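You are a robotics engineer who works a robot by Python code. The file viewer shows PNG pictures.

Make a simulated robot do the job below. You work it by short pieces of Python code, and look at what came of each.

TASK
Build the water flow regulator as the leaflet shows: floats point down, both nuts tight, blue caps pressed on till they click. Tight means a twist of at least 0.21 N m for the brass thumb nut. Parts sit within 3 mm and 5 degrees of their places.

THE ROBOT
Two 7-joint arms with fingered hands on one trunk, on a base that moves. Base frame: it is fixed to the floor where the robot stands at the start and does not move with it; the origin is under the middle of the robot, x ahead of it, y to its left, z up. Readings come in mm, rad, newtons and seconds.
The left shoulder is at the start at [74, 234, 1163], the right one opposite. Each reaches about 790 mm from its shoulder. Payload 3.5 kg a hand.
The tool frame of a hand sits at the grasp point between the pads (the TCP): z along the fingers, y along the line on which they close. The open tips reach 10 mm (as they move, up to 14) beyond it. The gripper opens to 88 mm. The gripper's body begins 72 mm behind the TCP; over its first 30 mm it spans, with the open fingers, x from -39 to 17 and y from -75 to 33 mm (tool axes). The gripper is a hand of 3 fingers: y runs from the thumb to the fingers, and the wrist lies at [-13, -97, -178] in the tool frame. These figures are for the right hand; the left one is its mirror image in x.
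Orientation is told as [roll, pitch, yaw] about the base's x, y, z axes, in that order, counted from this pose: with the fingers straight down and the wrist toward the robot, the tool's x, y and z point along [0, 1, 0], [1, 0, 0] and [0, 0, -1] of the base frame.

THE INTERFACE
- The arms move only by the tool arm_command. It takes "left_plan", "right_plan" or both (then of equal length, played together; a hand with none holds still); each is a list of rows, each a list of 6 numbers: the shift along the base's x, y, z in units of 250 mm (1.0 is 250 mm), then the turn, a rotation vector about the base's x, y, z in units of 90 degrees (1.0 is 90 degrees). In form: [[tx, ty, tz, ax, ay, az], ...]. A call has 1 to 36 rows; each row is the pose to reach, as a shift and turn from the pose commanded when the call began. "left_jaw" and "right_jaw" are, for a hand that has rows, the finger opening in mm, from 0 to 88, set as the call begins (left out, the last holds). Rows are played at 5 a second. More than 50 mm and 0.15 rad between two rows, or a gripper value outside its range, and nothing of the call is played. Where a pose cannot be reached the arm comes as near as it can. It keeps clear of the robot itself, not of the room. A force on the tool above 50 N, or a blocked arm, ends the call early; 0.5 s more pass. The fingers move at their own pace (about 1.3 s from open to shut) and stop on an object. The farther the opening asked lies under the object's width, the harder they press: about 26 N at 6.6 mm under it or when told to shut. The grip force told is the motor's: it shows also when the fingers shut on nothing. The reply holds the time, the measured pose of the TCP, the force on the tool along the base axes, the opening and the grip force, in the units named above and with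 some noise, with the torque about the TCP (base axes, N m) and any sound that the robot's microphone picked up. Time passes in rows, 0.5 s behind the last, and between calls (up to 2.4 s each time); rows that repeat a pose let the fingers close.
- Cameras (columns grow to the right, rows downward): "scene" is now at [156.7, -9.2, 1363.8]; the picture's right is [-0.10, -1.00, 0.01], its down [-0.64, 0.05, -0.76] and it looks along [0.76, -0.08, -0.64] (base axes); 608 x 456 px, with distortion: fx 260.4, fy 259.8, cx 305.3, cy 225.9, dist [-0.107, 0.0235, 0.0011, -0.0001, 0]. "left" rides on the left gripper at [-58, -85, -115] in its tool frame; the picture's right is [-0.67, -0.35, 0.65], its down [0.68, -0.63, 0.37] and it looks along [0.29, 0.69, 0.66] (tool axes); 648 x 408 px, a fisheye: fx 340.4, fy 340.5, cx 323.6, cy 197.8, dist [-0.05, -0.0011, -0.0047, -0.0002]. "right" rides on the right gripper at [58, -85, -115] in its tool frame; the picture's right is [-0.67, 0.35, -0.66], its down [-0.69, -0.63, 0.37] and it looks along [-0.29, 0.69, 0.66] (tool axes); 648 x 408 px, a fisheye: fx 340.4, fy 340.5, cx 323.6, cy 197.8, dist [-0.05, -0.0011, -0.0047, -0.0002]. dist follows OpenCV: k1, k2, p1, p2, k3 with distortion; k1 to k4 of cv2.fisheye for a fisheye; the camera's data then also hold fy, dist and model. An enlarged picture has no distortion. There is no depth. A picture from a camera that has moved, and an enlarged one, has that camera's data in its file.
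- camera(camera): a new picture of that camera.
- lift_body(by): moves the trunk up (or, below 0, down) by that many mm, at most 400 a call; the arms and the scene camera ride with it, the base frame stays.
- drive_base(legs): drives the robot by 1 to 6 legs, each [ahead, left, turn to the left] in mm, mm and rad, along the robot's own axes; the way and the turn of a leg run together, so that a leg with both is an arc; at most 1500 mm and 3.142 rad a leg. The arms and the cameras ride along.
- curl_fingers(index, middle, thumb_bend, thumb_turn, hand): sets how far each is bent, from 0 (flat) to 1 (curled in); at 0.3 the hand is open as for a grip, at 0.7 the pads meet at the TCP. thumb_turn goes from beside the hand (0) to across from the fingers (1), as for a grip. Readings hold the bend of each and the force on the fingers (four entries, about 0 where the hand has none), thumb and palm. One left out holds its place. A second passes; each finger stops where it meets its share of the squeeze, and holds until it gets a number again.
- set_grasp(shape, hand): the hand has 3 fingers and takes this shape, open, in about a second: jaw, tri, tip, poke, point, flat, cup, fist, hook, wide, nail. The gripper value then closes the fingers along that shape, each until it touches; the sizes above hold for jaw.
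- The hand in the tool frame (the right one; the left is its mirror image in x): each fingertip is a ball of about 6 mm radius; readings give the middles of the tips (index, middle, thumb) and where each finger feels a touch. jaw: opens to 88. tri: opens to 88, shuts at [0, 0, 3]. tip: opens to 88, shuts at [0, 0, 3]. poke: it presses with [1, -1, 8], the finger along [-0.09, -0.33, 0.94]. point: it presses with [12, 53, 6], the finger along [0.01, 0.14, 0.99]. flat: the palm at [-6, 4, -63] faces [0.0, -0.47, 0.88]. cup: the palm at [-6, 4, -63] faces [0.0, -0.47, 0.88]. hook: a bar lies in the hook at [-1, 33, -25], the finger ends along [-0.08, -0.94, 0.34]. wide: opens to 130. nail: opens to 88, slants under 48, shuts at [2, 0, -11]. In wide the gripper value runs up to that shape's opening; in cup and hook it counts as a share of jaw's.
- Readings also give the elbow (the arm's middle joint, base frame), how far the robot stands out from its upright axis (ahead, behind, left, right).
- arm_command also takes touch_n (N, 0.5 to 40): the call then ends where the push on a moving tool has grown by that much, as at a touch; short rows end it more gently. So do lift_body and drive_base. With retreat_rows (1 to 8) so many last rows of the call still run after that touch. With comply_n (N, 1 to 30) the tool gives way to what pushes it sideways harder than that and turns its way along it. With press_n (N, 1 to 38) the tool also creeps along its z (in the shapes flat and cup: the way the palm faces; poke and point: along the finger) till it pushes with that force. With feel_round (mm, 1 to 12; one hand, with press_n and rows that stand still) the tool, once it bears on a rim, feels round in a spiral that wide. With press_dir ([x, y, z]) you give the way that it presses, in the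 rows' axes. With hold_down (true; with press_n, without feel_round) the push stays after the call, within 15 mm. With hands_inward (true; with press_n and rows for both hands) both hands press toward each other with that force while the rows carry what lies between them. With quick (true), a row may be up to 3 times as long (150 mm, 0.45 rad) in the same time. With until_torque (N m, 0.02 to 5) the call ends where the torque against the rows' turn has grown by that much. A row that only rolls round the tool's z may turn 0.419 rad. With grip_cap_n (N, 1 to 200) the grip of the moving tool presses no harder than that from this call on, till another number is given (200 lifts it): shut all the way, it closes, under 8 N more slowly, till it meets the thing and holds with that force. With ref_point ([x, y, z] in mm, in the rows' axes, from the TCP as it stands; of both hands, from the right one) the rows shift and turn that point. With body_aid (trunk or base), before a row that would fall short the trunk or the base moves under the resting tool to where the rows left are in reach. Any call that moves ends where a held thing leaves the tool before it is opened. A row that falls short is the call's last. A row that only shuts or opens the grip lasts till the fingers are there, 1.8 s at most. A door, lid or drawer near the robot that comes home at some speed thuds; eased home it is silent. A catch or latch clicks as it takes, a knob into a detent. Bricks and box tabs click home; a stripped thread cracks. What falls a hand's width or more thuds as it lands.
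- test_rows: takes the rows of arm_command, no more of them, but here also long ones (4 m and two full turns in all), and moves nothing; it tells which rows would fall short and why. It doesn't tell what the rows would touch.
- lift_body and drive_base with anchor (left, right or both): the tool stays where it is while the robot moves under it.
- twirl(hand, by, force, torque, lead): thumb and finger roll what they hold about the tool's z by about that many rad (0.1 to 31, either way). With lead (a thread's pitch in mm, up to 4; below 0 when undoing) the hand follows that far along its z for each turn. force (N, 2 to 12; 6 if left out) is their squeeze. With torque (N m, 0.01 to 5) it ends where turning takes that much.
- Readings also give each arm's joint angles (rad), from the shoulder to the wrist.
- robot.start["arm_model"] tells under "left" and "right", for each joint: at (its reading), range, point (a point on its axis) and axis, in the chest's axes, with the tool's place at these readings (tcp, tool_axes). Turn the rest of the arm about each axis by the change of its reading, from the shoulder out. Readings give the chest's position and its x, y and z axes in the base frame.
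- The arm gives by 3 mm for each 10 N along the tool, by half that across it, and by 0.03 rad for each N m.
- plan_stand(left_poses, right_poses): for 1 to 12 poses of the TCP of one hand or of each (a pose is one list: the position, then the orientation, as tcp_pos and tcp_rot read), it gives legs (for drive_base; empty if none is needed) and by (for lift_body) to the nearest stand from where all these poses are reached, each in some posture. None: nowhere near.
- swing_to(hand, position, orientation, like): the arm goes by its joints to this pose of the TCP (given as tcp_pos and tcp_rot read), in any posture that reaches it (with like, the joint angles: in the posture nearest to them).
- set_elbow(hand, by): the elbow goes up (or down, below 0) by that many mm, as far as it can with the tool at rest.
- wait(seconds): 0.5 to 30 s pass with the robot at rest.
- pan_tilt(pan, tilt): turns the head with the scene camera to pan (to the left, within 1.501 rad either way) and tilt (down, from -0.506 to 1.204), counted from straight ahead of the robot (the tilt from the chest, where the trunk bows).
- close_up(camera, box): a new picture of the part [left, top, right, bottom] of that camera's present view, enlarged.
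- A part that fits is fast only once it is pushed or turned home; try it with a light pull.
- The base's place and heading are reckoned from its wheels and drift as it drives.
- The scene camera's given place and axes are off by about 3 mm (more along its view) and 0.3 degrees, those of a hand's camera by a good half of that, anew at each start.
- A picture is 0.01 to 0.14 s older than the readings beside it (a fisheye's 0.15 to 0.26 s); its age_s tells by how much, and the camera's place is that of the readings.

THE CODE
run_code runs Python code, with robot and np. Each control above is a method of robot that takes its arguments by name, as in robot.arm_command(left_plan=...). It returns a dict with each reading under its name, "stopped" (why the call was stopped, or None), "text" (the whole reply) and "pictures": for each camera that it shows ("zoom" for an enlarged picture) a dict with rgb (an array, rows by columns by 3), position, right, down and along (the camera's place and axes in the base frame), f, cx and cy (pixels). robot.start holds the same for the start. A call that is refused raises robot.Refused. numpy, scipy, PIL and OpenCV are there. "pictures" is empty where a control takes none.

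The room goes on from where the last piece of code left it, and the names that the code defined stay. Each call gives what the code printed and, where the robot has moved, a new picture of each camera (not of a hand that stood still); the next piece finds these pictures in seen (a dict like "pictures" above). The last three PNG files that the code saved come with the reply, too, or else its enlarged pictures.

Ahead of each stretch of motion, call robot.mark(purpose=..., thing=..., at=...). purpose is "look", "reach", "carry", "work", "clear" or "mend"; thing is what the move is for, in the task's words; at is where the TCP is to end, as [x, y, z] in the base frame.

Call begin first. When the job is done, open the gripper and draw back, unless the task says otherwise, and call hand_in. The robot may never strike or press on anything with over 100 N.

Request:
begin()

```text
The code runs in /workdir/runs/start0.
time: 0.0
left_tcp_pos: [421.9, 154.0, 1107.9]
left_tcp_rot: [-0.001, 0.0, 0.0]
left_ft_force: [0.1, 0.3, -0.7]
left_ft_torque: [0.0, 0.02, -0.01]
left_gripper_width: 87.7
left_gripper_force: 0.0
left_shape: jaw
left_bend: [0.3, 0.3, 0.3, 0.97]
left_finger forces: [0.1, 0.0, 0.0, 0.0, 0.0, 0.1]
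left_fingertips: [[-5.5, 49.7, 2.4], [9.4, 50.1, 3.5], [0.3, -50.3, 1.1]]
left_joint angles: [1.742, 1.286, -1.037, 2.327, 2.007, -1.932, 2.072]
left_elbow: [270.6, 444.1, 1250.8]
right_tcp_pos: [415.0, -223.9, 1140.4]
right_tcp_rot: [0.002, 0.0, -0.001]
right_ft_force: [0.6, -0.7, 1.1]
right_ft_torque: [-0.04, -0.01, 0.03]
right_gripper_width: 87.2
right_gripper_force: 0.1
right_shape: jaw
right_bend: [0.3, 0.3, 0.3, 0.97]
right_finger forces: [0.1, 0.1, 0.1, 0.0, 0.1, 0.1]
right_fingertips: [[5.2, 49.0, 2.6], [-9.4, 50.2, 2.7], [-0.2, -49.2, 1.0]]
right_joint angles: [1.581, 1.52, -0.794, 2.313, -2.25, 1.909, -2.555]
right_elbow: [210.5, -488.4, 1240.5]
trunk travel left (down, up): [-225.0, 230.0]
robot x, y, heading: [-0.0, -3.2, 0.002]
stands out: [486.0, 230.0, 509.0, 553.0]
chest position: [15.3, -0.9, 1147.9]
chest axes: [[0.9898, 0.0, -0.1425], [0.0, 1.0, 0.0003], [0.1425, -0.0003, 0.9898]]
head pan, tilt: [-0.099, 0.559]
at 0 s; pictures: scene, right, left
```

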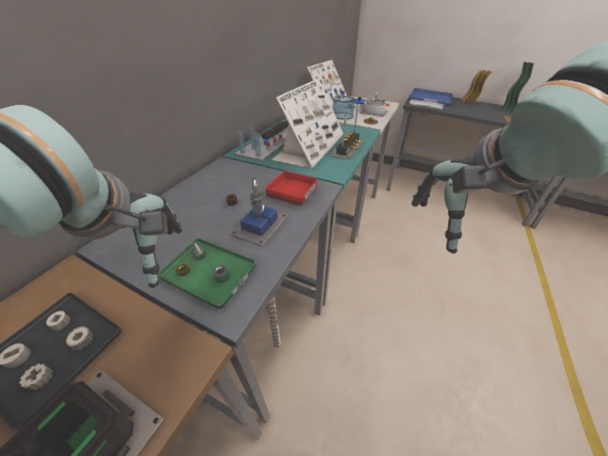

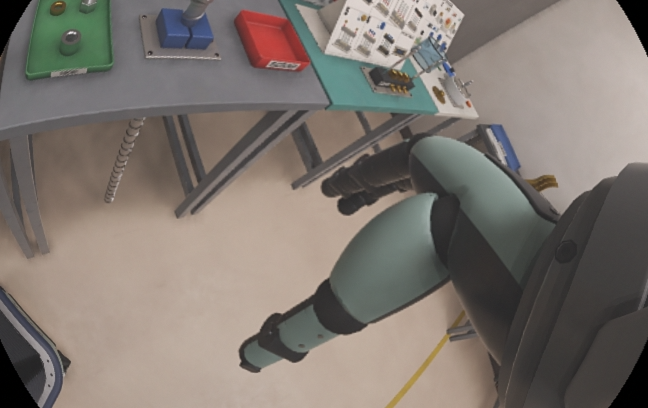

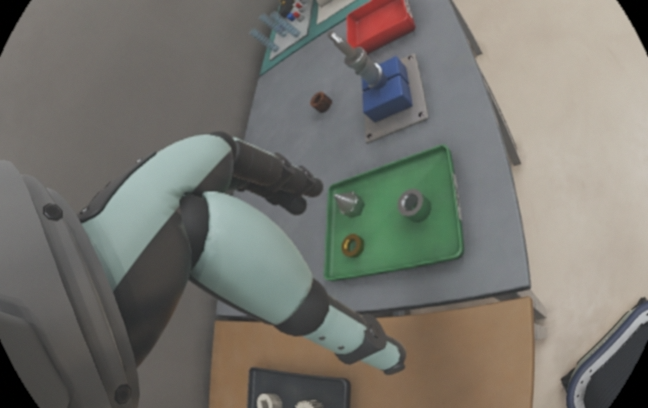

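```python
import json
print(robot.start.keys())
print(robot.start['arm_model'])
r=robot.close_up(camera='scene',box=[260,50,400,180])
print(r['text'])
r=robot.close_up(camera='scene',box=[210,100,350,200])
r=robot.close_up(camera='scene',box=[140,160,330,320])
```

```text
dict_keys(['stopped', 'text', 'time', 'left_tcp_pos', 'left_tcp_rot', 'left_ft_force', 'left_ft_torque', 'left_gripper_width', 'left_gripper_force', 'left_shape', 'left_bend', 'left_finger forces', 'left_fingertips', 'left_joint angles', 'left_elbow', 'right_tcp_pos', 'right_tcp_rot', 'right_ft_force', 'right_ft_torque', 'right_gripper_width', 'right_gripper_force', 'right_shape', 'right_bend', 'right_finger forces', 'right_fingertips', 'right_joint angles', 'right_elbow', 'trunk travel left (down, up)', 'robot x, y, heading', 'stands out', 'chest position', 'chest axes', 'head pan, tilt', 'pictures', 'arm_model'])
{'left': {'at': [1.74236, 1.28596, -1.03707, 2.3267, 2.0073, -1.9326, 2.07171], 'range': [[-1.15192, 2.96706], [-0.40143, 2.56563], [-2.56563, 2.56563], [0.03491, 2.51327], [-2.86234, 2.86234], [-2.86234, 2.86234], [-3.00197, 3.00197]], 'point': [[36.7, 173.3, 0.8], [56.3, 233.8, 23.1], [105.3, 303.3, 53.6], [237.7, 446.9, 138.1], [268.5, 359.7, 163.5], [283.7, 166.9, 183.1], [322.8, 166.8, 144.4]], 'axis': [[0.0008, -0.9554, -0.2953], [-0.1734, -0.2909, 0.9409], [-0.5431, -0.7688, -0.3378], [0.5673, -0.0393, -0.8226], [-0.078, 0.9918, -0.1012], [-0.89, 0.4151, -0.1886], [-0.7108, 0.0005, 0.7034]], 'slides': [False, False, False, False, False, False, False], 'tcp': [405.2, 154.0, 21.2], 'tool_axes': [[-0.0006, 1.0, -0.0012], [0.9895, 0.0007, 0.1443], [0.1443, -0.0011, -0.9895]]}, 'right': {'at': [1.58109, 1.51948, -0.79378, 2.31308, -2.24938, 1.90956, -2.55569], 'range': [[-1.15192, 2.96706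], [-0.40143, 2.56563], [-2.56563, 2.56563], [0.03491, 2.51327], [-2.86234, 2.86234], [-2.86234, 2.86234], [-3.00197, 3.00197]], 'point': [[36.7, -172.7, 0.9], [56.6, -234.2, 20.2], [87.6, -315.1, 45.7], [179.0, -491.1, 122.6], [222.5, -416.2, 163.8], [272.0, -234.9, 213.5], [311.1, -234.9, 174.8]], 'axis': [[-0.0008, -0.9553, 0.2958], [0.013, -0.2958, -0.9552], [0.3433, -0.8959, 0.2821], [-0.6677, -0.0216, 0.7441], [0.2547, 0.9326, 0.2556], [0.0187, 0.721, -0.6927], [0.7109, -0.0004, -0.7033]], 'slides': [False, False, False, False, False, False, False], 'tcp': [393.6, -222.3, 51.6], 'tool_axes': [[-0.0002, 1.0, -0.0007], [0.9895, 0.0003, 0.1445], [0.1445, -0.0007, -0.9895]]}}
3.20 times; it has an f, cx and cy of its own
at 0 s; pictures: 002_zoom.png, 003_zoom.png, 004_zoom.png
```

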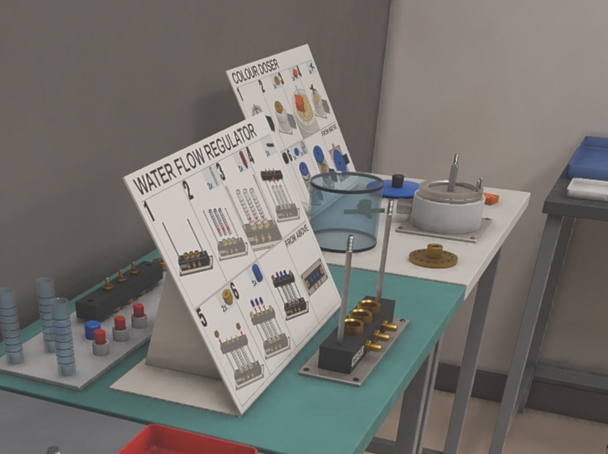

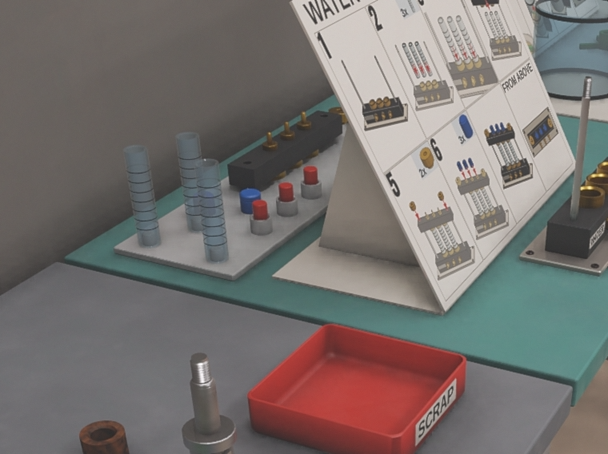

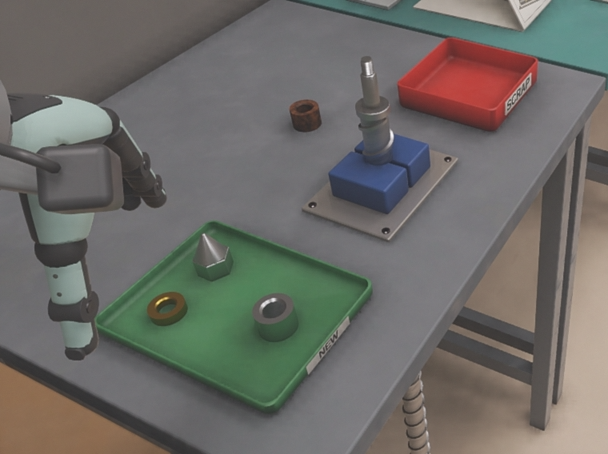

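```python
import cv2, numpy as np
from PIL import Image
np.set_printoptions(precision=3,suppress=True)
S=robot.start['pictures']
for k,v in S.items(): print(k,{a:(b if a!='rgb' else b.shape) for a,b in v.items()})
def ray(p,u,v):
    f=p['f']; fy=p.get('fy',f) or f
    K=np.array([[f,0,p['cx']],[0,fy,p['cy']],[0,0,1.]])
    d=p.get('dist',None)
    pt=np.array([[[u,v]]],float)
    if d is None or len(d)==0: x,y=(u-p['cx'])/f,(v-p['cy'])/fy
    elif 'fish' in str(p.get('model','')):
        x,y=cv2.fisheye.undistortPoints(pt,K,np.array(d,float)).ravel()
    else:
        x,y=cv2.undistortPointsIter(pt,K,np.array(d,float),None,None,(3,100,1e-9)).ravel()
    r=np.array(p['right'])*x+np.array(p['down'])*y+np.array(p['along'])
    return np.array(p['position'],float), r/np.linalg.norm(r)
def proj(p,X):
    X=np.atleast_2d(np.array(X,float))-np.array(p['position'])
    C=np.c_[X@np.array(p['right']),X@np.array(p['down']),X@np.array(p['along'])]
    f=p['f']; fy=p.get('fy',f) or f
    K=np.array([[f,0,p['cx']],[0,fy,p['cy']],[0,0,1.]])
    d=p.get('dist',None)
    if d is None or len(d)==0: out=np.c_[C[:,0]/C[:,2]*f+p['cx'],C[:,1]/C[:,2]*fy+p['cy']]
    elif 'fish' in str(p.get('model','')):
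        out=cv2.fisheye.projectPoints(C.reshape(-1,1,3),np.zeros(3),np.zeros(3),K,np.array(d,float))[0].reshape(-1,2)
    else:
        out=cv2.projectPoints(C.reshape(-1,1,3),np.zeros(3),np.zeros(3),K,np.array(d,float))[0].reshape(-1,2)
    return out if len(out)>1 else out[0]
def onz(p,u,v,z):
    o,r=ray(p,u,v); return o+r*(z-o[2])/r[2]
def tri(*obs):
    A=np.zeros((3,3));b=np.zeros(3);rs=[]
    for p,u,v in obs:
        o,r=ray(p,u,v);M=np.eye(3)-np.outer(r,r);A+=M;b+=M@o;rs.append((o,M))
    X=np.linalg.solve(A,b)
    return X,[round(float(np.linalg.norm(M@(X-o))),2) for o,M in rs]
for k in S: Image.fromarray(S[k]['rgb']).resize((S[k]['rgb'].shape[1]*2,S[k]['rgb'].shape[0]*2),Image.LANCZOS).save(f's_{k}.png')
```

```text
scene {'position': array([ 156.7,   -9.2, 1363.8]), 'right': array([-0.098, -0.995,  0.014]), 'down': array([-0.643,  0.052, -0.764]), 'along': array([ 0.76 , -0.084, -0.645]), 'f': 260.4, 'cx': 305.3, 'cy': 225.9, 'fy': 259.8, 'dist': array([-0.107,  0.024,  0.001, -0.   ,  0.   ]), 'model': 'radial', 'age_s': 0.035, 'rgb': (456, 608, 3)}
right {'position': array([ 330.9, -164.2, 1255.4]), 'right': array([ 0.349, -0.669,  0.656]), 'down': array([-0.629, -0.686, -0.365]), 'along': array([ 0.694, -0.285, -0.661]), 'f': 340.4, 'cx': 323.6, 'cy': 197.8, 'fy': 340.5, 'dist': array([-0.05 , -0.001, -0.005, -0.   ]), 'model': 'fisheye', 'age_s': 0.197, 'rgb': (408, 648, 3)}
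left {'position': array([ 337.8,   93. , 1225.2]), 'right': array([-0.348, -0.67 , -0.655]), 'down': array([-0.63 ,  0.685, -0.367]), 'along': array([ 0.695,  0.285, -0.66 ]), 'f': 340.4, 'cx': 323.6, 'cy': 197.8, 'fy': 340.5, 'dist': array([-0.05 , -0.001, -0.005, -0.   ]), 'model': 'fisheye', 'age_s': 0.206, 'rgb': (408, 648, 3)}
at 0 s; pictures: s_scene.png, s_right.png, s_left.png
```

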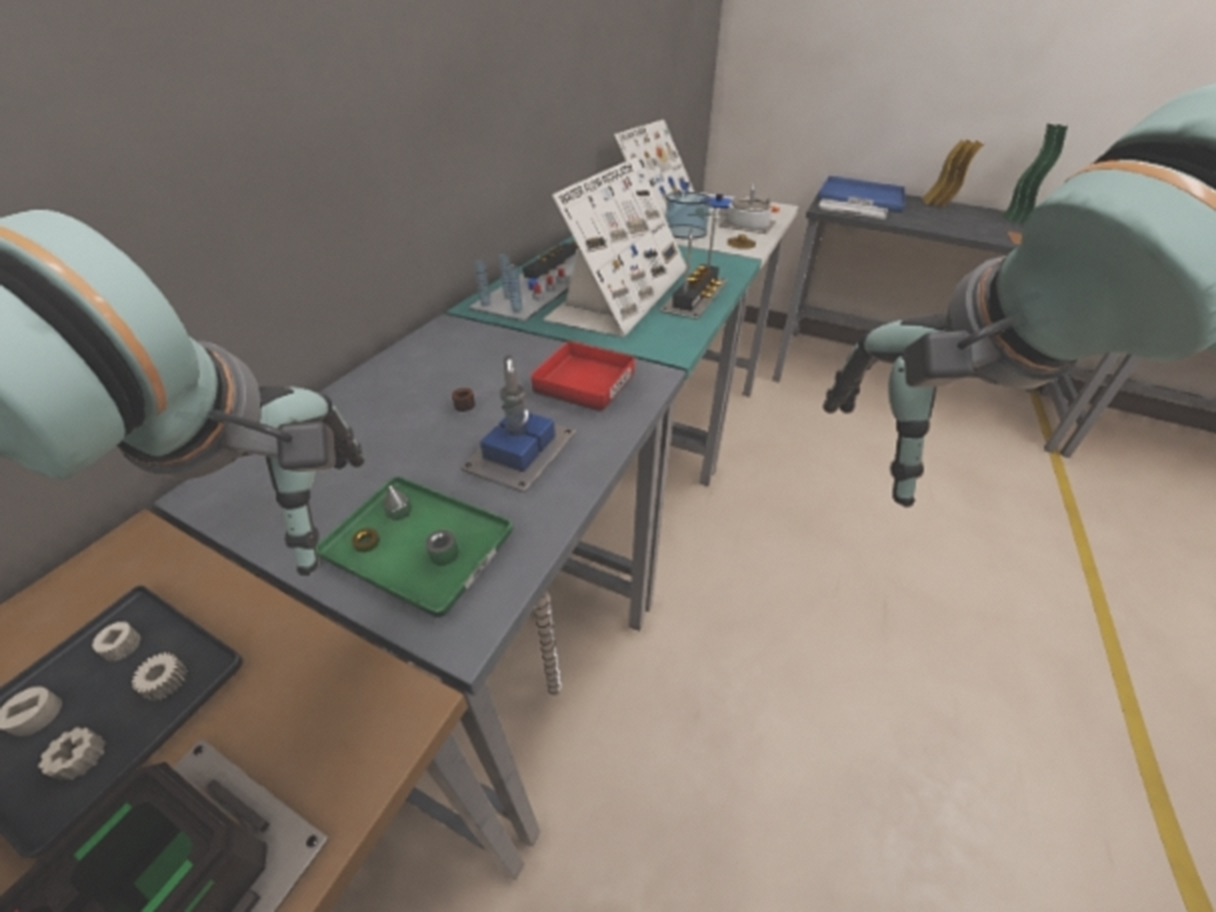

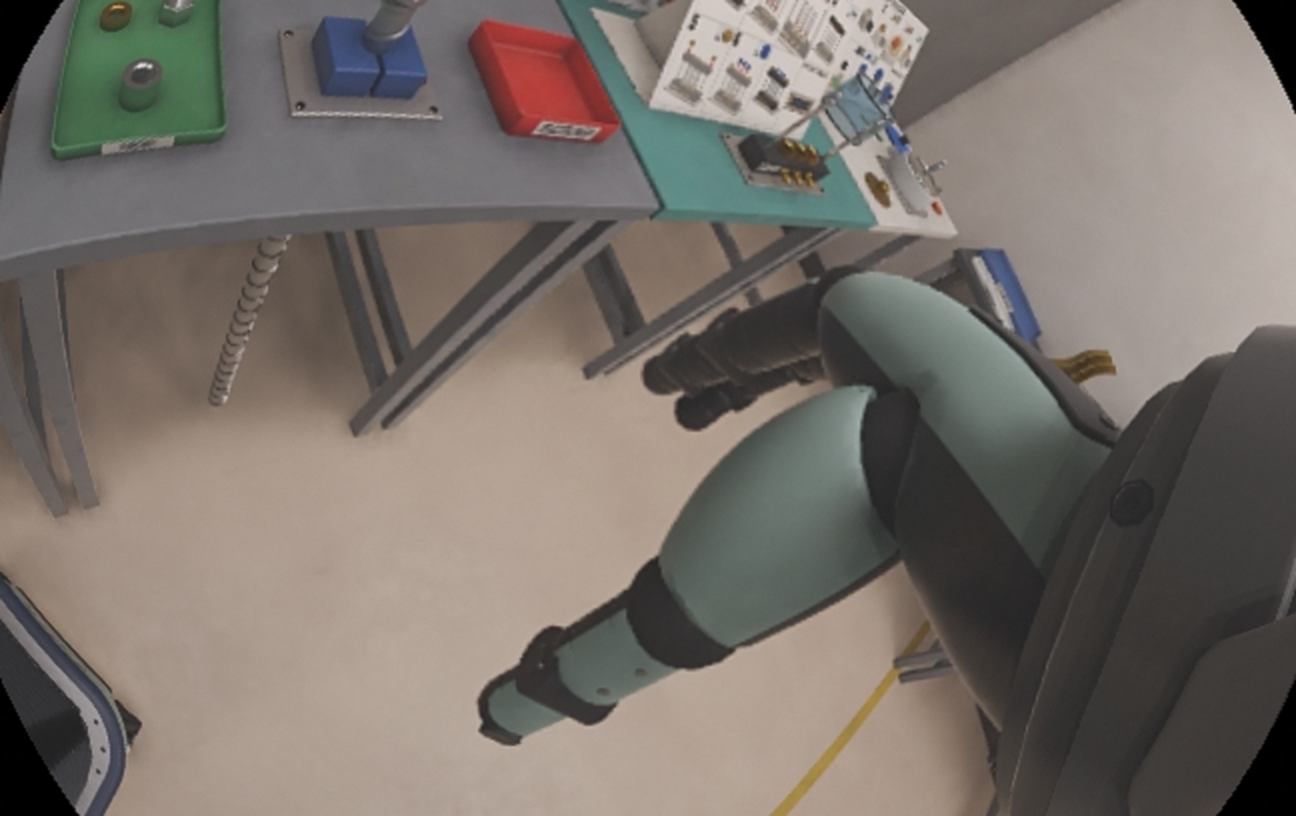

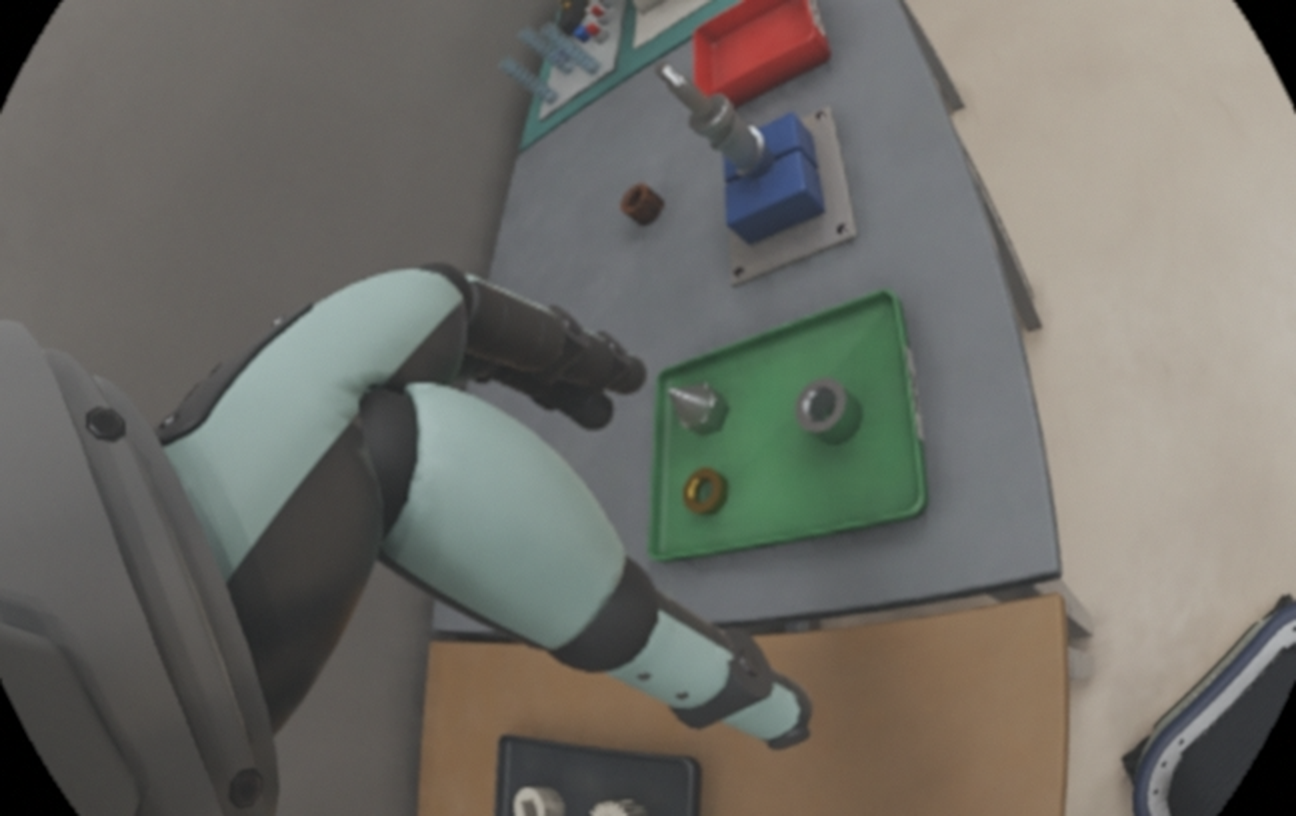

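```python
sc,R,L=S['scene'],S['right'],S['left']
def h(u,v): return (u/2-0.25,v/2-0.25)
print('grey near corner',tri((sc,*h(470,683)),(L,*h(1059,570))))
print('teal front near',tri((sc,*h(688,370)),(R,*h(661,209))))
print('teal front far',tri((sc,*h(760,261)),(R,*h(876,222))))
print('brass ring',tri((sc,*h(365,537)),(R,*h(115,15)),(L,*h(703,491))))
print('plate hole',tri((sc,*h(523,484)),(R,*h(300,105)),(L,*h(841,229))))
print('teal back near',tri((sc,*h(448,312)),(L,*h(521,150))))
for z in (850,):
  for n,p in dict(a=(470,683),b=(688,370),c=(760,261),d=(448,312),e=(797,206),base1=(664,311),base2=(697,318),base3=(724,281),leaf1=(624,335),leaf2=(688,268),leaf0=(545,320),tray0=(470,308),tray1=(523,320)).items():
    print(n,onz(sc,*h(*p),z))
```

```text
grey near corner (array([406.702,  97.509, 863.001]), [3.3, 3.3])
teal front near (array([ 972.954, -240.227,  859.982]), [1.82, 1.82])
teal front far (array([1622.125, -603.391,  833.706]), [0.02, 0.02])
brass ring (array([602.432, 246.951, 869.328]), [3.25, 1.71, 4.09])
plate hole (array([683.927,  51.339, 870.733]), [3.55, 1.14, 3.63])
teal back near (array([1167.296,  219.949,  905.548]), [0.24, 0.24])
a [411.055 102.943 850.   ]
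b [ 992.662 -245.484  850.   ]
c [1577.135 -585.158  850.   ]
d [1290.286  248.007  850.   ]
e [2193.163 -946.282  850.   ]
base1 [1254.715 -246.253  850.   ]
base2 [1214.454 -314.548  850.   ]
base3 [1429.222 -436.945  850.   ]
leaf1 [1142.507 -140.398  850.   ]
leaf2 [1524.788 -361.871  850.   ]
leaf0 [1226.928   25.578  850.   ]
tray0 [1306.717  199.599  850.   ]
tray1 [1231.217   74.187  850.   ]
at 0 s; pictures: none, as the robot has not moved
```

```python
def zoom(cam,box):
    return robot.close_up(camera=cam,box=[int(b) for b in box])['pictures']['zoom']
z1=zoom('scene',[222,105,302,165])
z2=zoom('scene',[262,70,362,170])
z3=zoom('right',[290,0,470,115])
for z in (z1,z2,z3): print({a:(b if a!='rgb' else b.shape) for a,b in z.items()})
```

```text
{'position': array([ 156.7,   -9.2, 1363.8]), 'right': array([-0.098, -0.995,  0.014]), 'down': array([-0.643,  0.052, -0.764]), 'along': array([ 0.76 , -0.084, -0.645]), 'f': 1843.2, 'cx': 621.1, 'cy': 889.2, 'age_s': 0.035, 'rgb': (454, 608, 3)}
{'position': array([ 156.7,   -9.2, 1363.8]), 'right': array([-0.098, -0.995,  0.014]), 'down': array([-0.643,  0.052, -0.764]), 'along': array([ 0.76 , -0.084, -0.645]), 'f': 1102.7, 'cx': 274.1, 'cy': 693.0, 'age_s': 0.035, 'rgb': (454, 608, 3)}
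{'position': array([ 330.9, -164.2, 1255.4]), 'right': array([ 0.349, -0.669,  0.656]), 'down': array([-0.629, -0.686, -0.365]), 'along': array([ 0.694, -0.285, -0.661]), 'f': 978.0, 'cx': 112.2, 'cy': 807.7, 'age_s': 0.197, 'rgb': (648, 648, 3)}
at 0 s; pictures: 005_zoom.png, 006_zoom.png, 007_zoom.png
```

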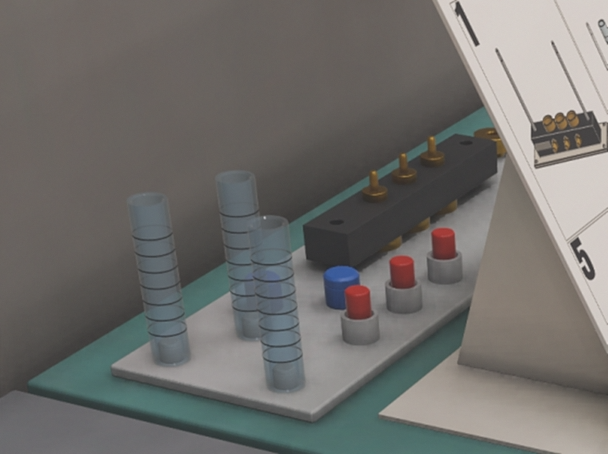

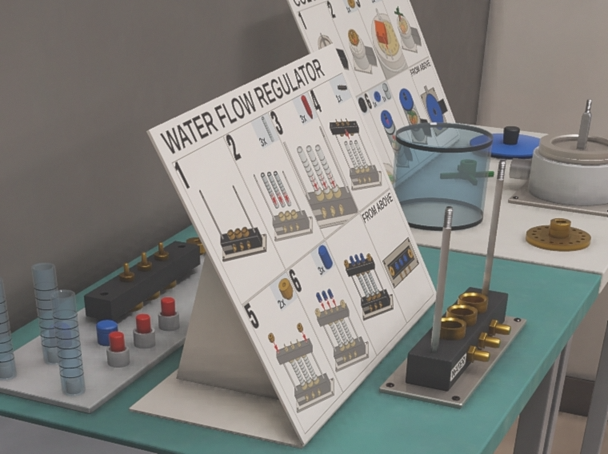

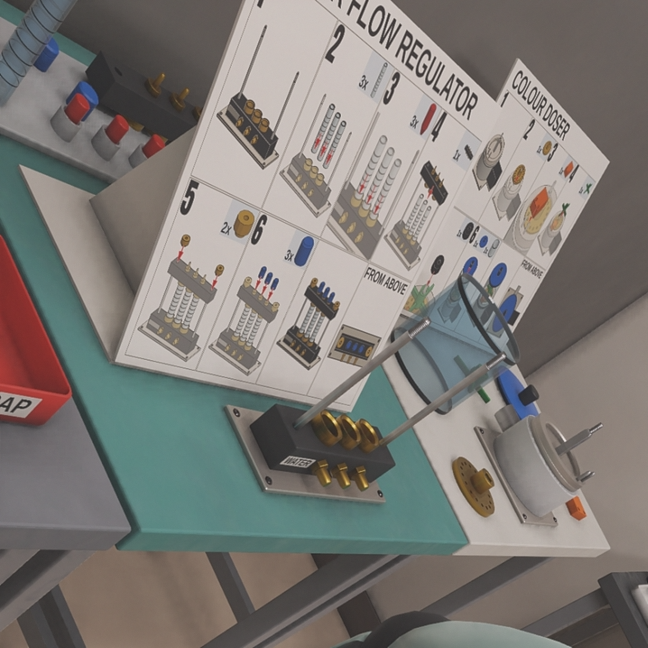

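```python
O=np.array([973,-240,0.]); ang=-0.539
U=np.array([np.cos(ang),np.sin(ang),0]);V=np.array([-np.sin(ang),np.cos(ang),0])
def T(X): X=np.array(X)-O; return np.array([X@U,X@V,X[2]])
def tt(n,*obs):
    X,e=tri(*obs); print(n,X.round(0),T(X).round(0),e); return X
tt('leaf BL',(z2,302,446),(z3,115,363))
tt('leaf BR',(z2,436,296),(z3,351,412))
tt('leaf TR',(z2,339,44),(z3,503,105))
tt('rod1 top',(z2,449,208),(z3,428,321))
tt('rod2 top',(z2,503,160),(z3,503,355))
tt('plate h1',(z2,392,386),(z3,236,412))
tt('plate h2',(z2,455,399),(z3,269,483))
tt('plate h3',(z2,517,319),(z3,380,493))
tt('foot corner',(z2,130,411),(z3,19,165))
tt('float1 top',(z1,358,289),(z3,82,98))
tt('float2 top',(z1,402,260),(z3,121,119))
tt('float3 top',(z1,443,232),(z3,160,139))
tt('spindle1',(z1,374,172),(z3,162,73))
tt('spindle2',(z1,403,154),(z3,187,89))
tt('teal FL',(sc,*h(688,370)),(z3,133,531))
tt('teal FR',(z2,604,275),(z3,466,540))
for n,p in dict(tubeA=(171,358),tubeB=(253,334),tubeC=(286,383),trayc1=(112,368),trayc2=(313,415),benchback=(28,384),fl1=(360,335),fl2=(404,303),fl3=(445,273),cap=(342,300),nut=(490,150)).items():
    print(n,T(onz(z1,*p,866)).round(0))
o,r=ray(z2,148,131)
for s in range(1000,1200,20): print(T(o+r*s).round(0))
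```

```text
leaf BL [1158. -143.  839.] [109. 178. 839.] [0.78, 0.78]
leaf BR [1571. -369.  832.] [580. 196. 832.] [0.16, 0.16]
leaf TR [1536. -220. 1127.] [ 473.  306. 1127.] [0.04, 0.04]
rod1 top [1288. -300. 1027.] [ 301.  110. 1027.] [0.29, 0.29]
rod2 top [1459. -400. 1025.] [ 499.  112. 1025.] [0.62, 0.62]
plate h1 [1245. -249.  859.] [238. 132. 859.] [0.13, 0.13]
plate h2 [1261. -324.  834.] [290.  76. 834.] [0.2, 0.2]
plate h3 [1462. -447.  841.] [526.  74. 841.] [0.55, 0.55]
foot corner [1230.   28.  849.] [ 83. 362. 849.] [1.71, 1.71]
float1 top [1327.   40.  891.] [160. 422. 891.] [0.72, 0.72]
float2 top [1372.   11.  891.] [214. 421. 891.] [0.55, 0.55]
float3 top [1435.  -17.  887.] [282. 428. 887.] [1.49, 1.49]
spindle1 [1497.   29.  907.] [311. 500. 907.] [0.68, 0.68]
spindle2 [1546.    9.  903.] [364. 507. 903.] [0.79, 0.79]
teal FL [ 977. -241.  858.] [  4.   1. 858.] [1.54, 1.54]
teal FR [1547. -581.  861.] [667.   2. 861.] [2.25, 2.25]
tubeA [ 62. 502. 866.]
tubeB [116. 476. 866.]
tubeC [ 64. 417. 866.]
trayc1 [ 33. 526. 866.]
trayc2 [ 35. 379. 866.]
benchback [ -8. 557. 866.]
fl1 [146. 414. 866.]
fl2 [204. 415. 866.]
fl3 [261. 416. 866.]
cap [189. 455. 866.]
nut [496. 508. 866.]
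[  15.  282. 1136.]
[  32.  292. 1132.]
[  48.  302. 1127.]
[  65.  312. 1122.]
[  82.  322. 1118.]
[  98.  332. 1113.]
[ 115.  342. 1109.]
[ 132.  352. 1104.]
[ 148.  362. 1100.]
[ 165.  372. 1095.]
at 0 s; pictures: none, as the robot has not moved
```

```python
def W(u,v,z): return O+U*u+V*v+np.array([0,0,z])
for n,p in dict(leg1=(636,628),leg2=(648,612),leg3=(706,485),leg4=(748,396),leg5=(533,842),leg6=(515,876),wallfloor=(790,335)).items():
    print(n,T(onz(sc,*h(*p),0)).round(0))
for n,p in dict(a=(358,435),b=(388,428),c=(590,378)).items(): print(n,T(onz(R,*h(*p),0)).round(0))
for z in (0,100,200,300):
    print(z,[onz(R,*h(*p),z).round(0) for p in [(0,572),(120,700),(128,760),(105,815),(141,722)]],[onz(L,*h(*p),z).round(0) for p in [(1290,597),(1140,750),(1135,800),(1124,760)]])
hd=ang+np.pi/2
for v in (100,300,414,500):
    r=robot.plan_stand(left_poses=[list(W(200,v,900))+[0,0,hd]])
    print(v,r['text'])
z4=zoom('right',[0,250,130,408])
z5=zoom('scene',[250,150,400,330])
```

```text
leg1 [-39.  46.   0.]
leg2 [26. 35. -0.]
leg3 [636.  46.   0.]
leg4 [1313.   47.    0.]
leg5 [-638.   35.    0.]
leg6 [-711.   36.    0.]
wallfloor [2054.  -23.    0.]
a [-35.  37.   0.]
b [38. 36.  0.]
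c [640.  37.   0.]
0 [array([210., 181.,   0.]), array([ 219., -134.,    0.]), array([ 133., -201.,    0.]), array([  -2., -212.,    0.]), array([ 215., -186.,    0.])] [array([ 197., -210.,    0.]), array([201., 158.,   0.]), array([124., 208.,   0.]), array([207., 190.,   0.])]
100 [array([220., 153., 100.]), array([ 228., -137.,  100.]), array([ 149., -198.,  100.]), array([  25., -208.,  100.]), array([ 224., -184.,  100.])] [array([ 209., -185.,  100.]), array([212., 153., 100.]), array([141., 199., 100.]), array([217., 182., 100.])]
200 [array([229., 126., 200.]), array([ 237., -139.,  200.]), array([ 165., -195.,  200.]), array([  51., -204.,  200.]), array([ 233., -182.,  200.])] [array([ 220., -161.,  200.]), array([224., 148., 200.]), array([159., 190., 200.]), array([228., 174., 200.])]
300 [array([239.,  98., 300.]), array([ 246., -141.,  300.]), array([ 180., -192.,  300.]), array([  78., -201.,  300.]), array([ 243., -181.,  300.])] [array([ 232., -136.,  300.]), array([235., 142., 300.]), array([176., 180., 300.]), array([239., 166., 300.])]
100 legs: [[600.0, -375.0, 0.0]]
by: -100.0
300 legs: [[675.0, -375.0, 0.0]]
by: -100.0
414 legs: [[750.0, -450.0, 0.0]]
by: -100.0
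500 legs: [[825.0, -450.0, 0.0], [0.0, 0.0, -0.262]]
by: 0.0
at 0 s; pictures: scene, 012_zoom.png, 013_zoom.png
```

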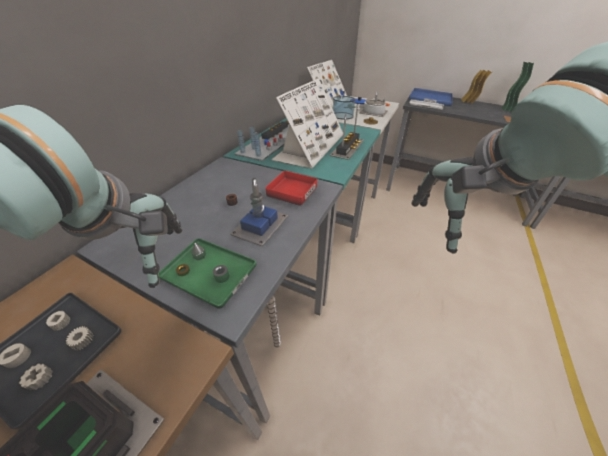

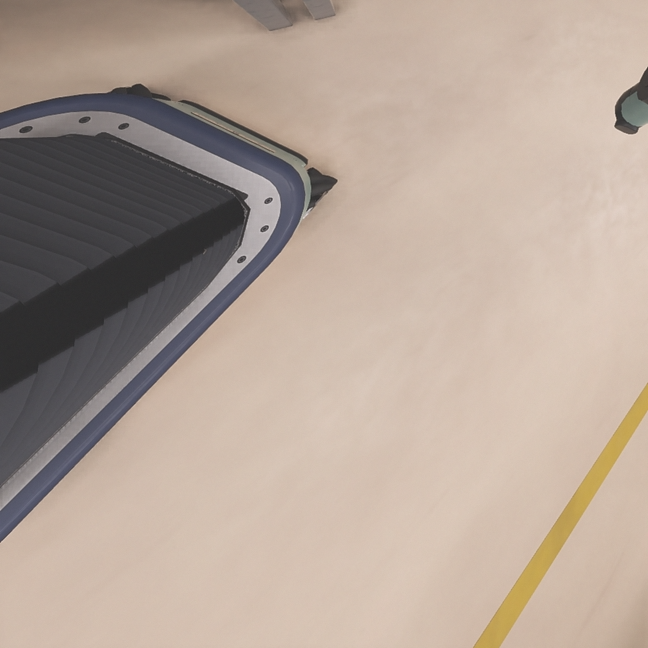

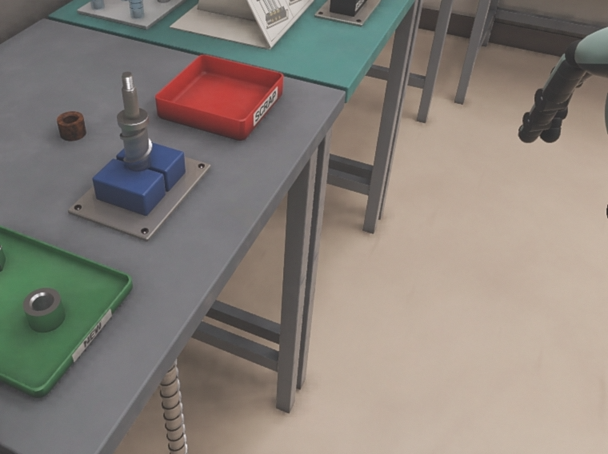

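```python
from scipy.spatial.transform import Rotation as Rot
from scipy.optimize import least_squares
AM=robot.start['arm_model']
def rv(a,t):
    a=np.asarray(a,float);a=a/np.linalg.norm(a)
    K=np.array([[0,-a[2],a[1]],[a[2],0,-a[0]],[-a[1],a[0],0]])
    return np.eye(3)+np.sin(t)*K+(1-np.cos(t))*K@K
def fk(side,q):
    m=AM[side];Rm=np.eye(3);t=np.zeros(3);pts=[];axs=[]
    for i in range(7):
        p=np.array(m['point'][i]);a=np.array(m['axis'][i])
        pts.append(Rm@p+t);axs.append(Rm@a)
        Ri=rv(a,q[i]-m['at'][i]);t=Rm@(p-Ri@p)+t;Rm=Rm@Ri
    return Rm@np.array(m['tcp'])+t, Rm@np.array(m['tool_axes']).T, np.array(pts),np.array(axs)
R0=np.array([[0,1,0],[1,0,0],[0,0,-1.]]).T
def rpy2R(r): return Rot.from_euler('xyz',r).as_matrix()@R0
def R2rpy(Rm): return Rot.from_matrix(Rm@R0.T).as_euler('xyz')
st=robot.start
C=np.array(st['chest position']);CA=np.array(st['chest axes']).T
for s in ('left','right'):
    p,Rm,pts,_=fk(s,st[s+'_joint angles']);print(C+CA@p,st[s+'_tcp_pos'],R2rpy(CA@Rm),C+CA@pts[3],st[s+'_elbow'])
p,Rm,pts,ax=fk('left',np.zeros(7));print(p,pts,ax,Rm)
for q4 in (0.035,0.2,0.4,1,2.5):
    p,Rm,pts,ax=fk('left',[0,0,0,q4,0,0,0]);print(q4,np.linalg.norm(pts[5]-pts[1]))
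z6=zoom('left',[520,250,648,408])
for z in (150,200,250):
  print(z,[onz(z4,*p,z).round(0) for p in [(247,200),(100,135),(240,245),(0,495),(305,200),(0,540)]])
```

```text
[ 419.318  153.015 1111.065] [421.9, 154.0, 1107.9] [-0.001 -0.002  0.001] [ 270.253  445.988 1250.786] [270.6, 444.1, 1250.8]
[ 412.438 -223.399 1142.882] [415.0, -223.9, 1140.4] [-0.    -0.003 -0.001] [ 209.809 -492.102 1243.614] [210.5, -488.4, 1240.5]
[   9.349  227.972 -786.6  ] [[  36.7    173.3      0.8  ]
 [  36.683  240.692    0.748]
 [  36.924  240.747  -89.592]
 [  66.485  240.737 -300.346]
 [  37.881  240.708 -391.885]
 [  38.351  240.688 -586.273]
 [  38.571  240.702 -641.287]] [[ 0.001 -0.955 -0.295]
 [ 1.     0.     0.003]
 [-0.003  0.     1.   ]
 [ 0.    -1.     0.   ]
 [-0.003  0.     1.   ]
 [-0.001 -0.866  0.5  ]
 [-0.003  0.     1.   ]] [[ 0.   0.8 -0.6]
 [ 1.  -0.  -0. ]
 [-0.  -0.6 -0.8]]
0.035 587.9474331764233
0.2 589.8731477015814
0.4 586.8322491864775
1 542.9673235647483
2.5 240.4819730244761
150 [array([160., -99., 150.]), array([161., 124., 150.]), array([ 112., -147.,  150.]), array([-128., -166.,  150.]), array([ 188., -170.,  150.]), array([-155., -203.,  150.])]
200 [array([ 168., -102.,  200.]), array([169., 111., 200.]), array([ 122., -148.,  200.]), array([-107., -166.,  200.]), array([ 194., -169.,  200.]), array([-133., -202.,  200.])]
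250 [array([ 176., -105.,  250.]), array([177.,  98., 250.]), array([ 132., -149.,  250.]), array([ -87., -165.,  250.]), array([ 201., -169.,  250.]), array([-111., -200.,  250.])]
at 0 s; pictures: 015_zoom.png
```

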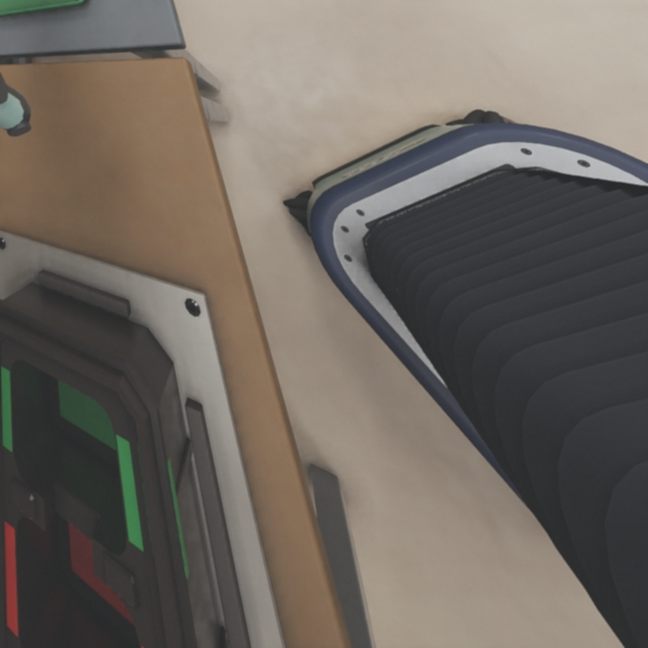

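```python
import time
LO=np.array([r[0] for r in AM['left']['range']]);HI=np.array([r[1] for r in AM['left']['range']])
def jac(side,q):
    p,Rm,pts,ax=fk(side,q); ax=ax/np.linalg.norm(ax,axis=1)[:,None]
    return p,Rm,pts,np.vstack([np.cross(ax,p-pts).T,ax.T])
def ik(side,p,Rt,q0,it=40,mar=0.05):
    q=np.array(q0,float)
    for i in range(it):
        pp,Rm,pts,J=jac(side,q)
        e=np.r_[(p-pp)/300,Rot.from_matrix(Rt@Rm.T).as_rotvec()]
        if np.linalg.norm(e)<1e-3: return q
        J[:3]/=300
        dq=J.T@np.linalg.solve(J@J.T+1e-3*np.eye(6),e)
        n=np.abs(dq).max()
        if n>0.5:dq*=0.5/n
        q=np.clip(q+dq,LO+mar,HI-mar)
    return None
def selfmotion(side,p,Rt,q0,step=0.12,n=60):
    out=[q0]
    for sg in (1,-1):
        q=q0.copy();prev=None
        for k in range(n):
            J=jac(side,q)[3];J[:3]/=300
            nv=np.linalg.svd(J)[2][-1]
            if prev is None: nv=nv*sg
            elif nv@prev<0: nv=-nv
            prev=nv;qn=q+nv*step
            if (qn<LO+0.05).any() or (qn>HI-0.05).any():break
            qn=ik(side,p,Rt,qn,8)
            if qn is None:break
            q=qn;out.append(q)
    return out
LEAF=dict(u0=60,u1=495,poly=np.array([(160,862),(303,1132),(315,1125),(315,862)],float),wall=570)
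def d_leaf(P):
    P=np.atleast_2d(P);pl=LEAF['poly'];Q=P[:,1:];d=np.full(len(P),1e9);ins=np.ones(len(P),bool)
    for i in range(len(pl)):
        a,b=pl[i],pl[(i+1)%len(pl)];t=np.clip((Q-a)@(b-a)/((b-a)@(b-a)),0,1)
        d=np.minimum(d,np.linalg.norm(Q-a-t[:,None]*(b-a),axis=1))
        ins&=((b-a)[0]*(Q-a)[:,1]-(b-a)[1]*(Q-a)[:,0])<0
    d[ins]=0
    du=np.maximum(np.maximum(LEAF['u0']-P[:,0],P[:,0]-LEAF['u1']),0)
    return np.hypot(d,du)
def spheres(side,q):
    p,Rm,pts,_=fk(side,q);m=1 if side=='right' else -1
    S_=[];r=[]
    for t in np.linspace(0,1,7): S_.append(pts[1]*(1-t)+pts[3]*t);r.append(60)
    e=pts[3]
    for t in np.linspace(0,1,12): S_.append(e*(1-t)+pts[5]*t);r.append(58-8*t)
    for c,rr in [((-13,-75,-149),48),((-13,-50,-115),45),((-11,-20,-90),45),((58,-85,-115),28),((-2,15,-60),25),((0,-40,-60),22),((0,30,-25),15),((0,-30,-25),12)]:
        S_.append(p+Rm@np.array([c[0]*m,c[1],c[2]]));r.append(rr)
    return np.array(S_),np.array(r)
def clear(side,q,Cc,Rc):
    S_,r=spheres(side,q);P=S_@Rc.T+Cc
    return (d_leaf(P)-r).min(),(LEAF['wall']-P[:,1]-r).min()
rng=np.random.default_rng(0)
def allsol(side,p,Rt,n=4):
    sols=[]
    for k in range(n):
        q0=np.array([1.6,1.3,-0.8,1.3,0,1.0*(-1)**k,0])+rng.normal(0,1,7)*np.array([.4,.3,.6,.3,1.5,.3,1.5])
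        q=ik(side,p,Rt,np.clip(q0,LO+.1,HI-.1))
        if q is None: continue
        if any(np.abs(q-s).max()<0.15 for s in sols):continue
        sols+=selfmotion(side,p,Rt,q)
    return sols
def stand(u,v,hdg,z,pitch): 
    return np.array([u,v,z])+rv([0,0,1],hdg)@np.array([15,0,0]), rv([0,0,1],hdg)@rv([0,1,0],pitch)
t0=time.time()
Cc,Rc=stand(280,-195,0,1378,0.03)
for nm,P in dict(tubeA=(62,502,955),tubeC=(64,417,955),fl1=(146,414,888),fl3=(261,416,888),block=(355,500,895),nut=(496,508,875),cap=(189,455,875),place=(340,95,1000)).items():
    row=[]
    for yaw in range(-180,180,30):
        Rt=rpy2R([0,0,np.radians(yaw)])
        sols=allsol('left',Rc.T@(np.array(P)-Cc),Rc.T@Rt)
        row.append(round(max([min(clear('left',q,Cc,Rc)) for q in sols])) if sols else None)
    print(nm,row,round(time.time()-t0))
```

```text
tubeA [-18, -53, None, None, None, None, None, None, 20, -2, 2, 32] 2
tubeC [39, 32, 22, None, None, None, 43, 14, -28, -37, -36, -7] 4
fl1 [20, 35, 26, None, None, 1, 12, -22, -51, -51, -51, -14] 7
fl3 [23, 33, 23, 7, 14, 45, -7, -31, -36, -46, -45, -12] 9
block [-16, -51, None, None, None, None, 7, 25, 29, 25, 29, 34] 11
nut [None, None, None, None, None, None, -1, 18, 21, 17, 19, 20] 13
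cap [None, -6, None, None, None, None, -18, 14, -3, -14, -20, 0] 16
place [None, None, 57, 68, 72, None, None, None, None, None, None, None] 17
at 0 s; pictures: none, as the robot has not moved
```

```python
z7=zoom('scene',[300,110,380,170])
z8=zoom('left',[235,0,335,65])
robot.mark(purpose='reach',thing='tubes on the tray behind the leaflet',at=[422,154,1338])
r=robot.lift_body(by=230)
print(r['text'])
```

```text
time: 3.5
left_tcp_pos: [422.7, 153.2, 1338.2]
left_tcp_rot: [-0.001, -0.005, 0.001]
left_ft_force: [-0.6, 0.1, 0.2]
left_ft_torque: [0.03, -0.03, 0.02]
left_gripper_width: 87.7
left_gripper_force: 0.1
left_shape: jaw
left_bend: [0.3, 0.3, 0.3, 0.97]
left_finger forces: [0.1, 0.0, 0.1, 0.1, 0.0, 0.0]
left_fingertips: [[-5.5, 49.7, 2.4], [9.4, 50.1, 3.5], [0.3, -50.3, 1.1]]
left_joint angles: [1.74, 1.237, -1.286, 2.187, 1.857, -1.693, 1.894]
left_elbow: [225.4, 436.6, 1510.2]
right_tcp_pos: [416.2, -223.2, 1369.0]
right_tcp_rot: [0.002, -0.003, 0.0]
right_ft_force: [-0.5, -0.8, 0.7]
right_ft_torque: [0.01, -0.04, -0.01]
right_gripper_width: 87.3
right_gripper_force: 0.1
right_shape: jaw
right_bend: [0.3, 0.3, 0.3, 0.97]
right_finger forces: [0.1, 0.0, 0.0, 0.1, 0.0, 0.1]
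right_fingertips: [[5.2, 49.0, 2.6], [-9.4, 50.2, 2.7], [-0.2, -49.2, 1.0]]
right_joint angles: [1.571, 1.438, -1.037, 2.183, -2.244, 1.751, -2.538]
right_elbow: [179.7, -479.1, 1491.9]
trunk travel left (down, up): [-455.0, 0.0]
robot x, y, heading: [-0.0, -3.2, 0.002]
stands out: [487.0, 230.0, 502.0, 545.0]
chest position: [-26.2, -0.9, 1378.9]
chest axes: [[1.0, 0.0, -0.0021], [0.0, 1.0, 0.0003], [0.0021, -0.0003, 1.0]]
head pan, tilt: [-0.099, 0.559]
at 3 s; pictures: scene, right, left, 016_zoom.png, 017_zoom.png
```

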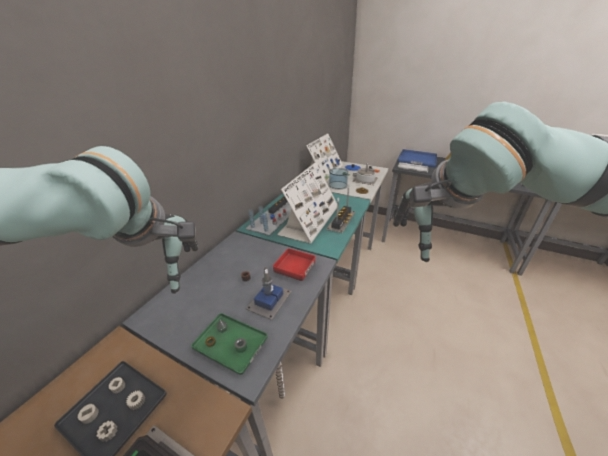

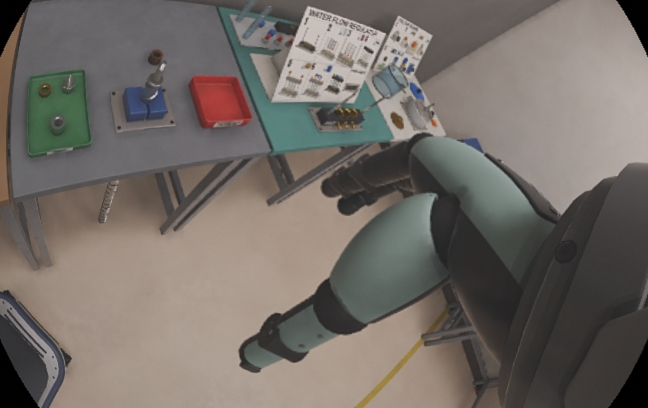

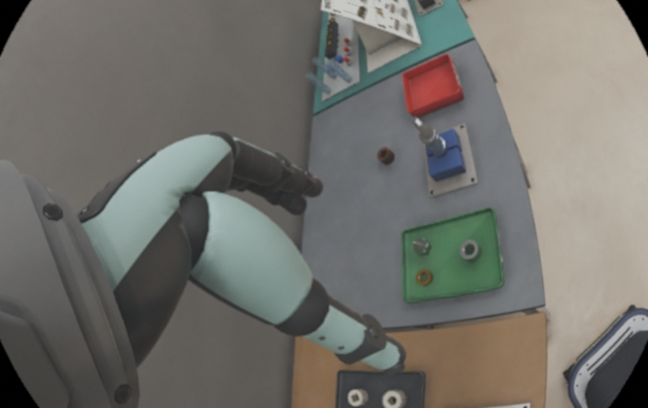

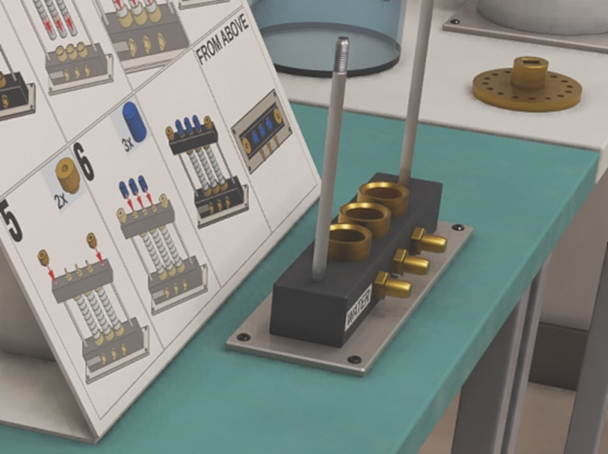

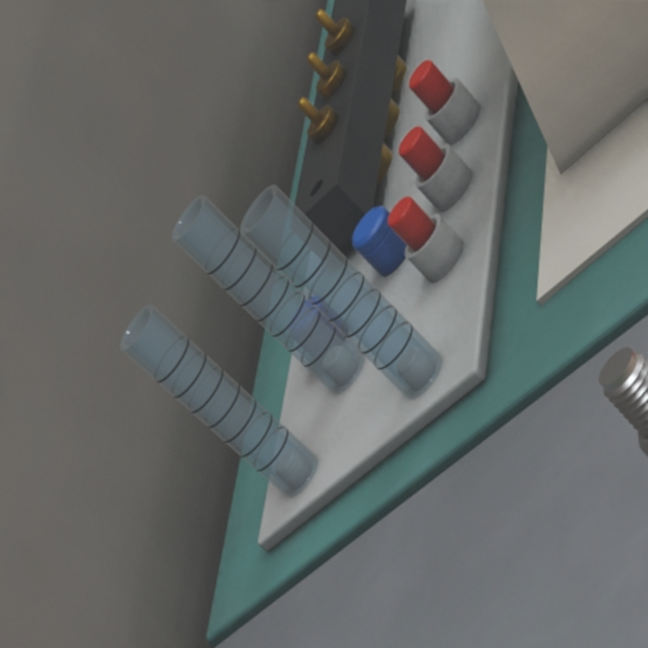

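```python
P2=dict(seen)
y1=zoom('scene',[232,175,312,240])
y2=zoom('left',[295,0,395,110])
y3=zoom('right',[255,0,400,145])
```

```text
at 3 s; pictures: 020_zoom.png, 021_zoom.png, 022_zoom.png
```

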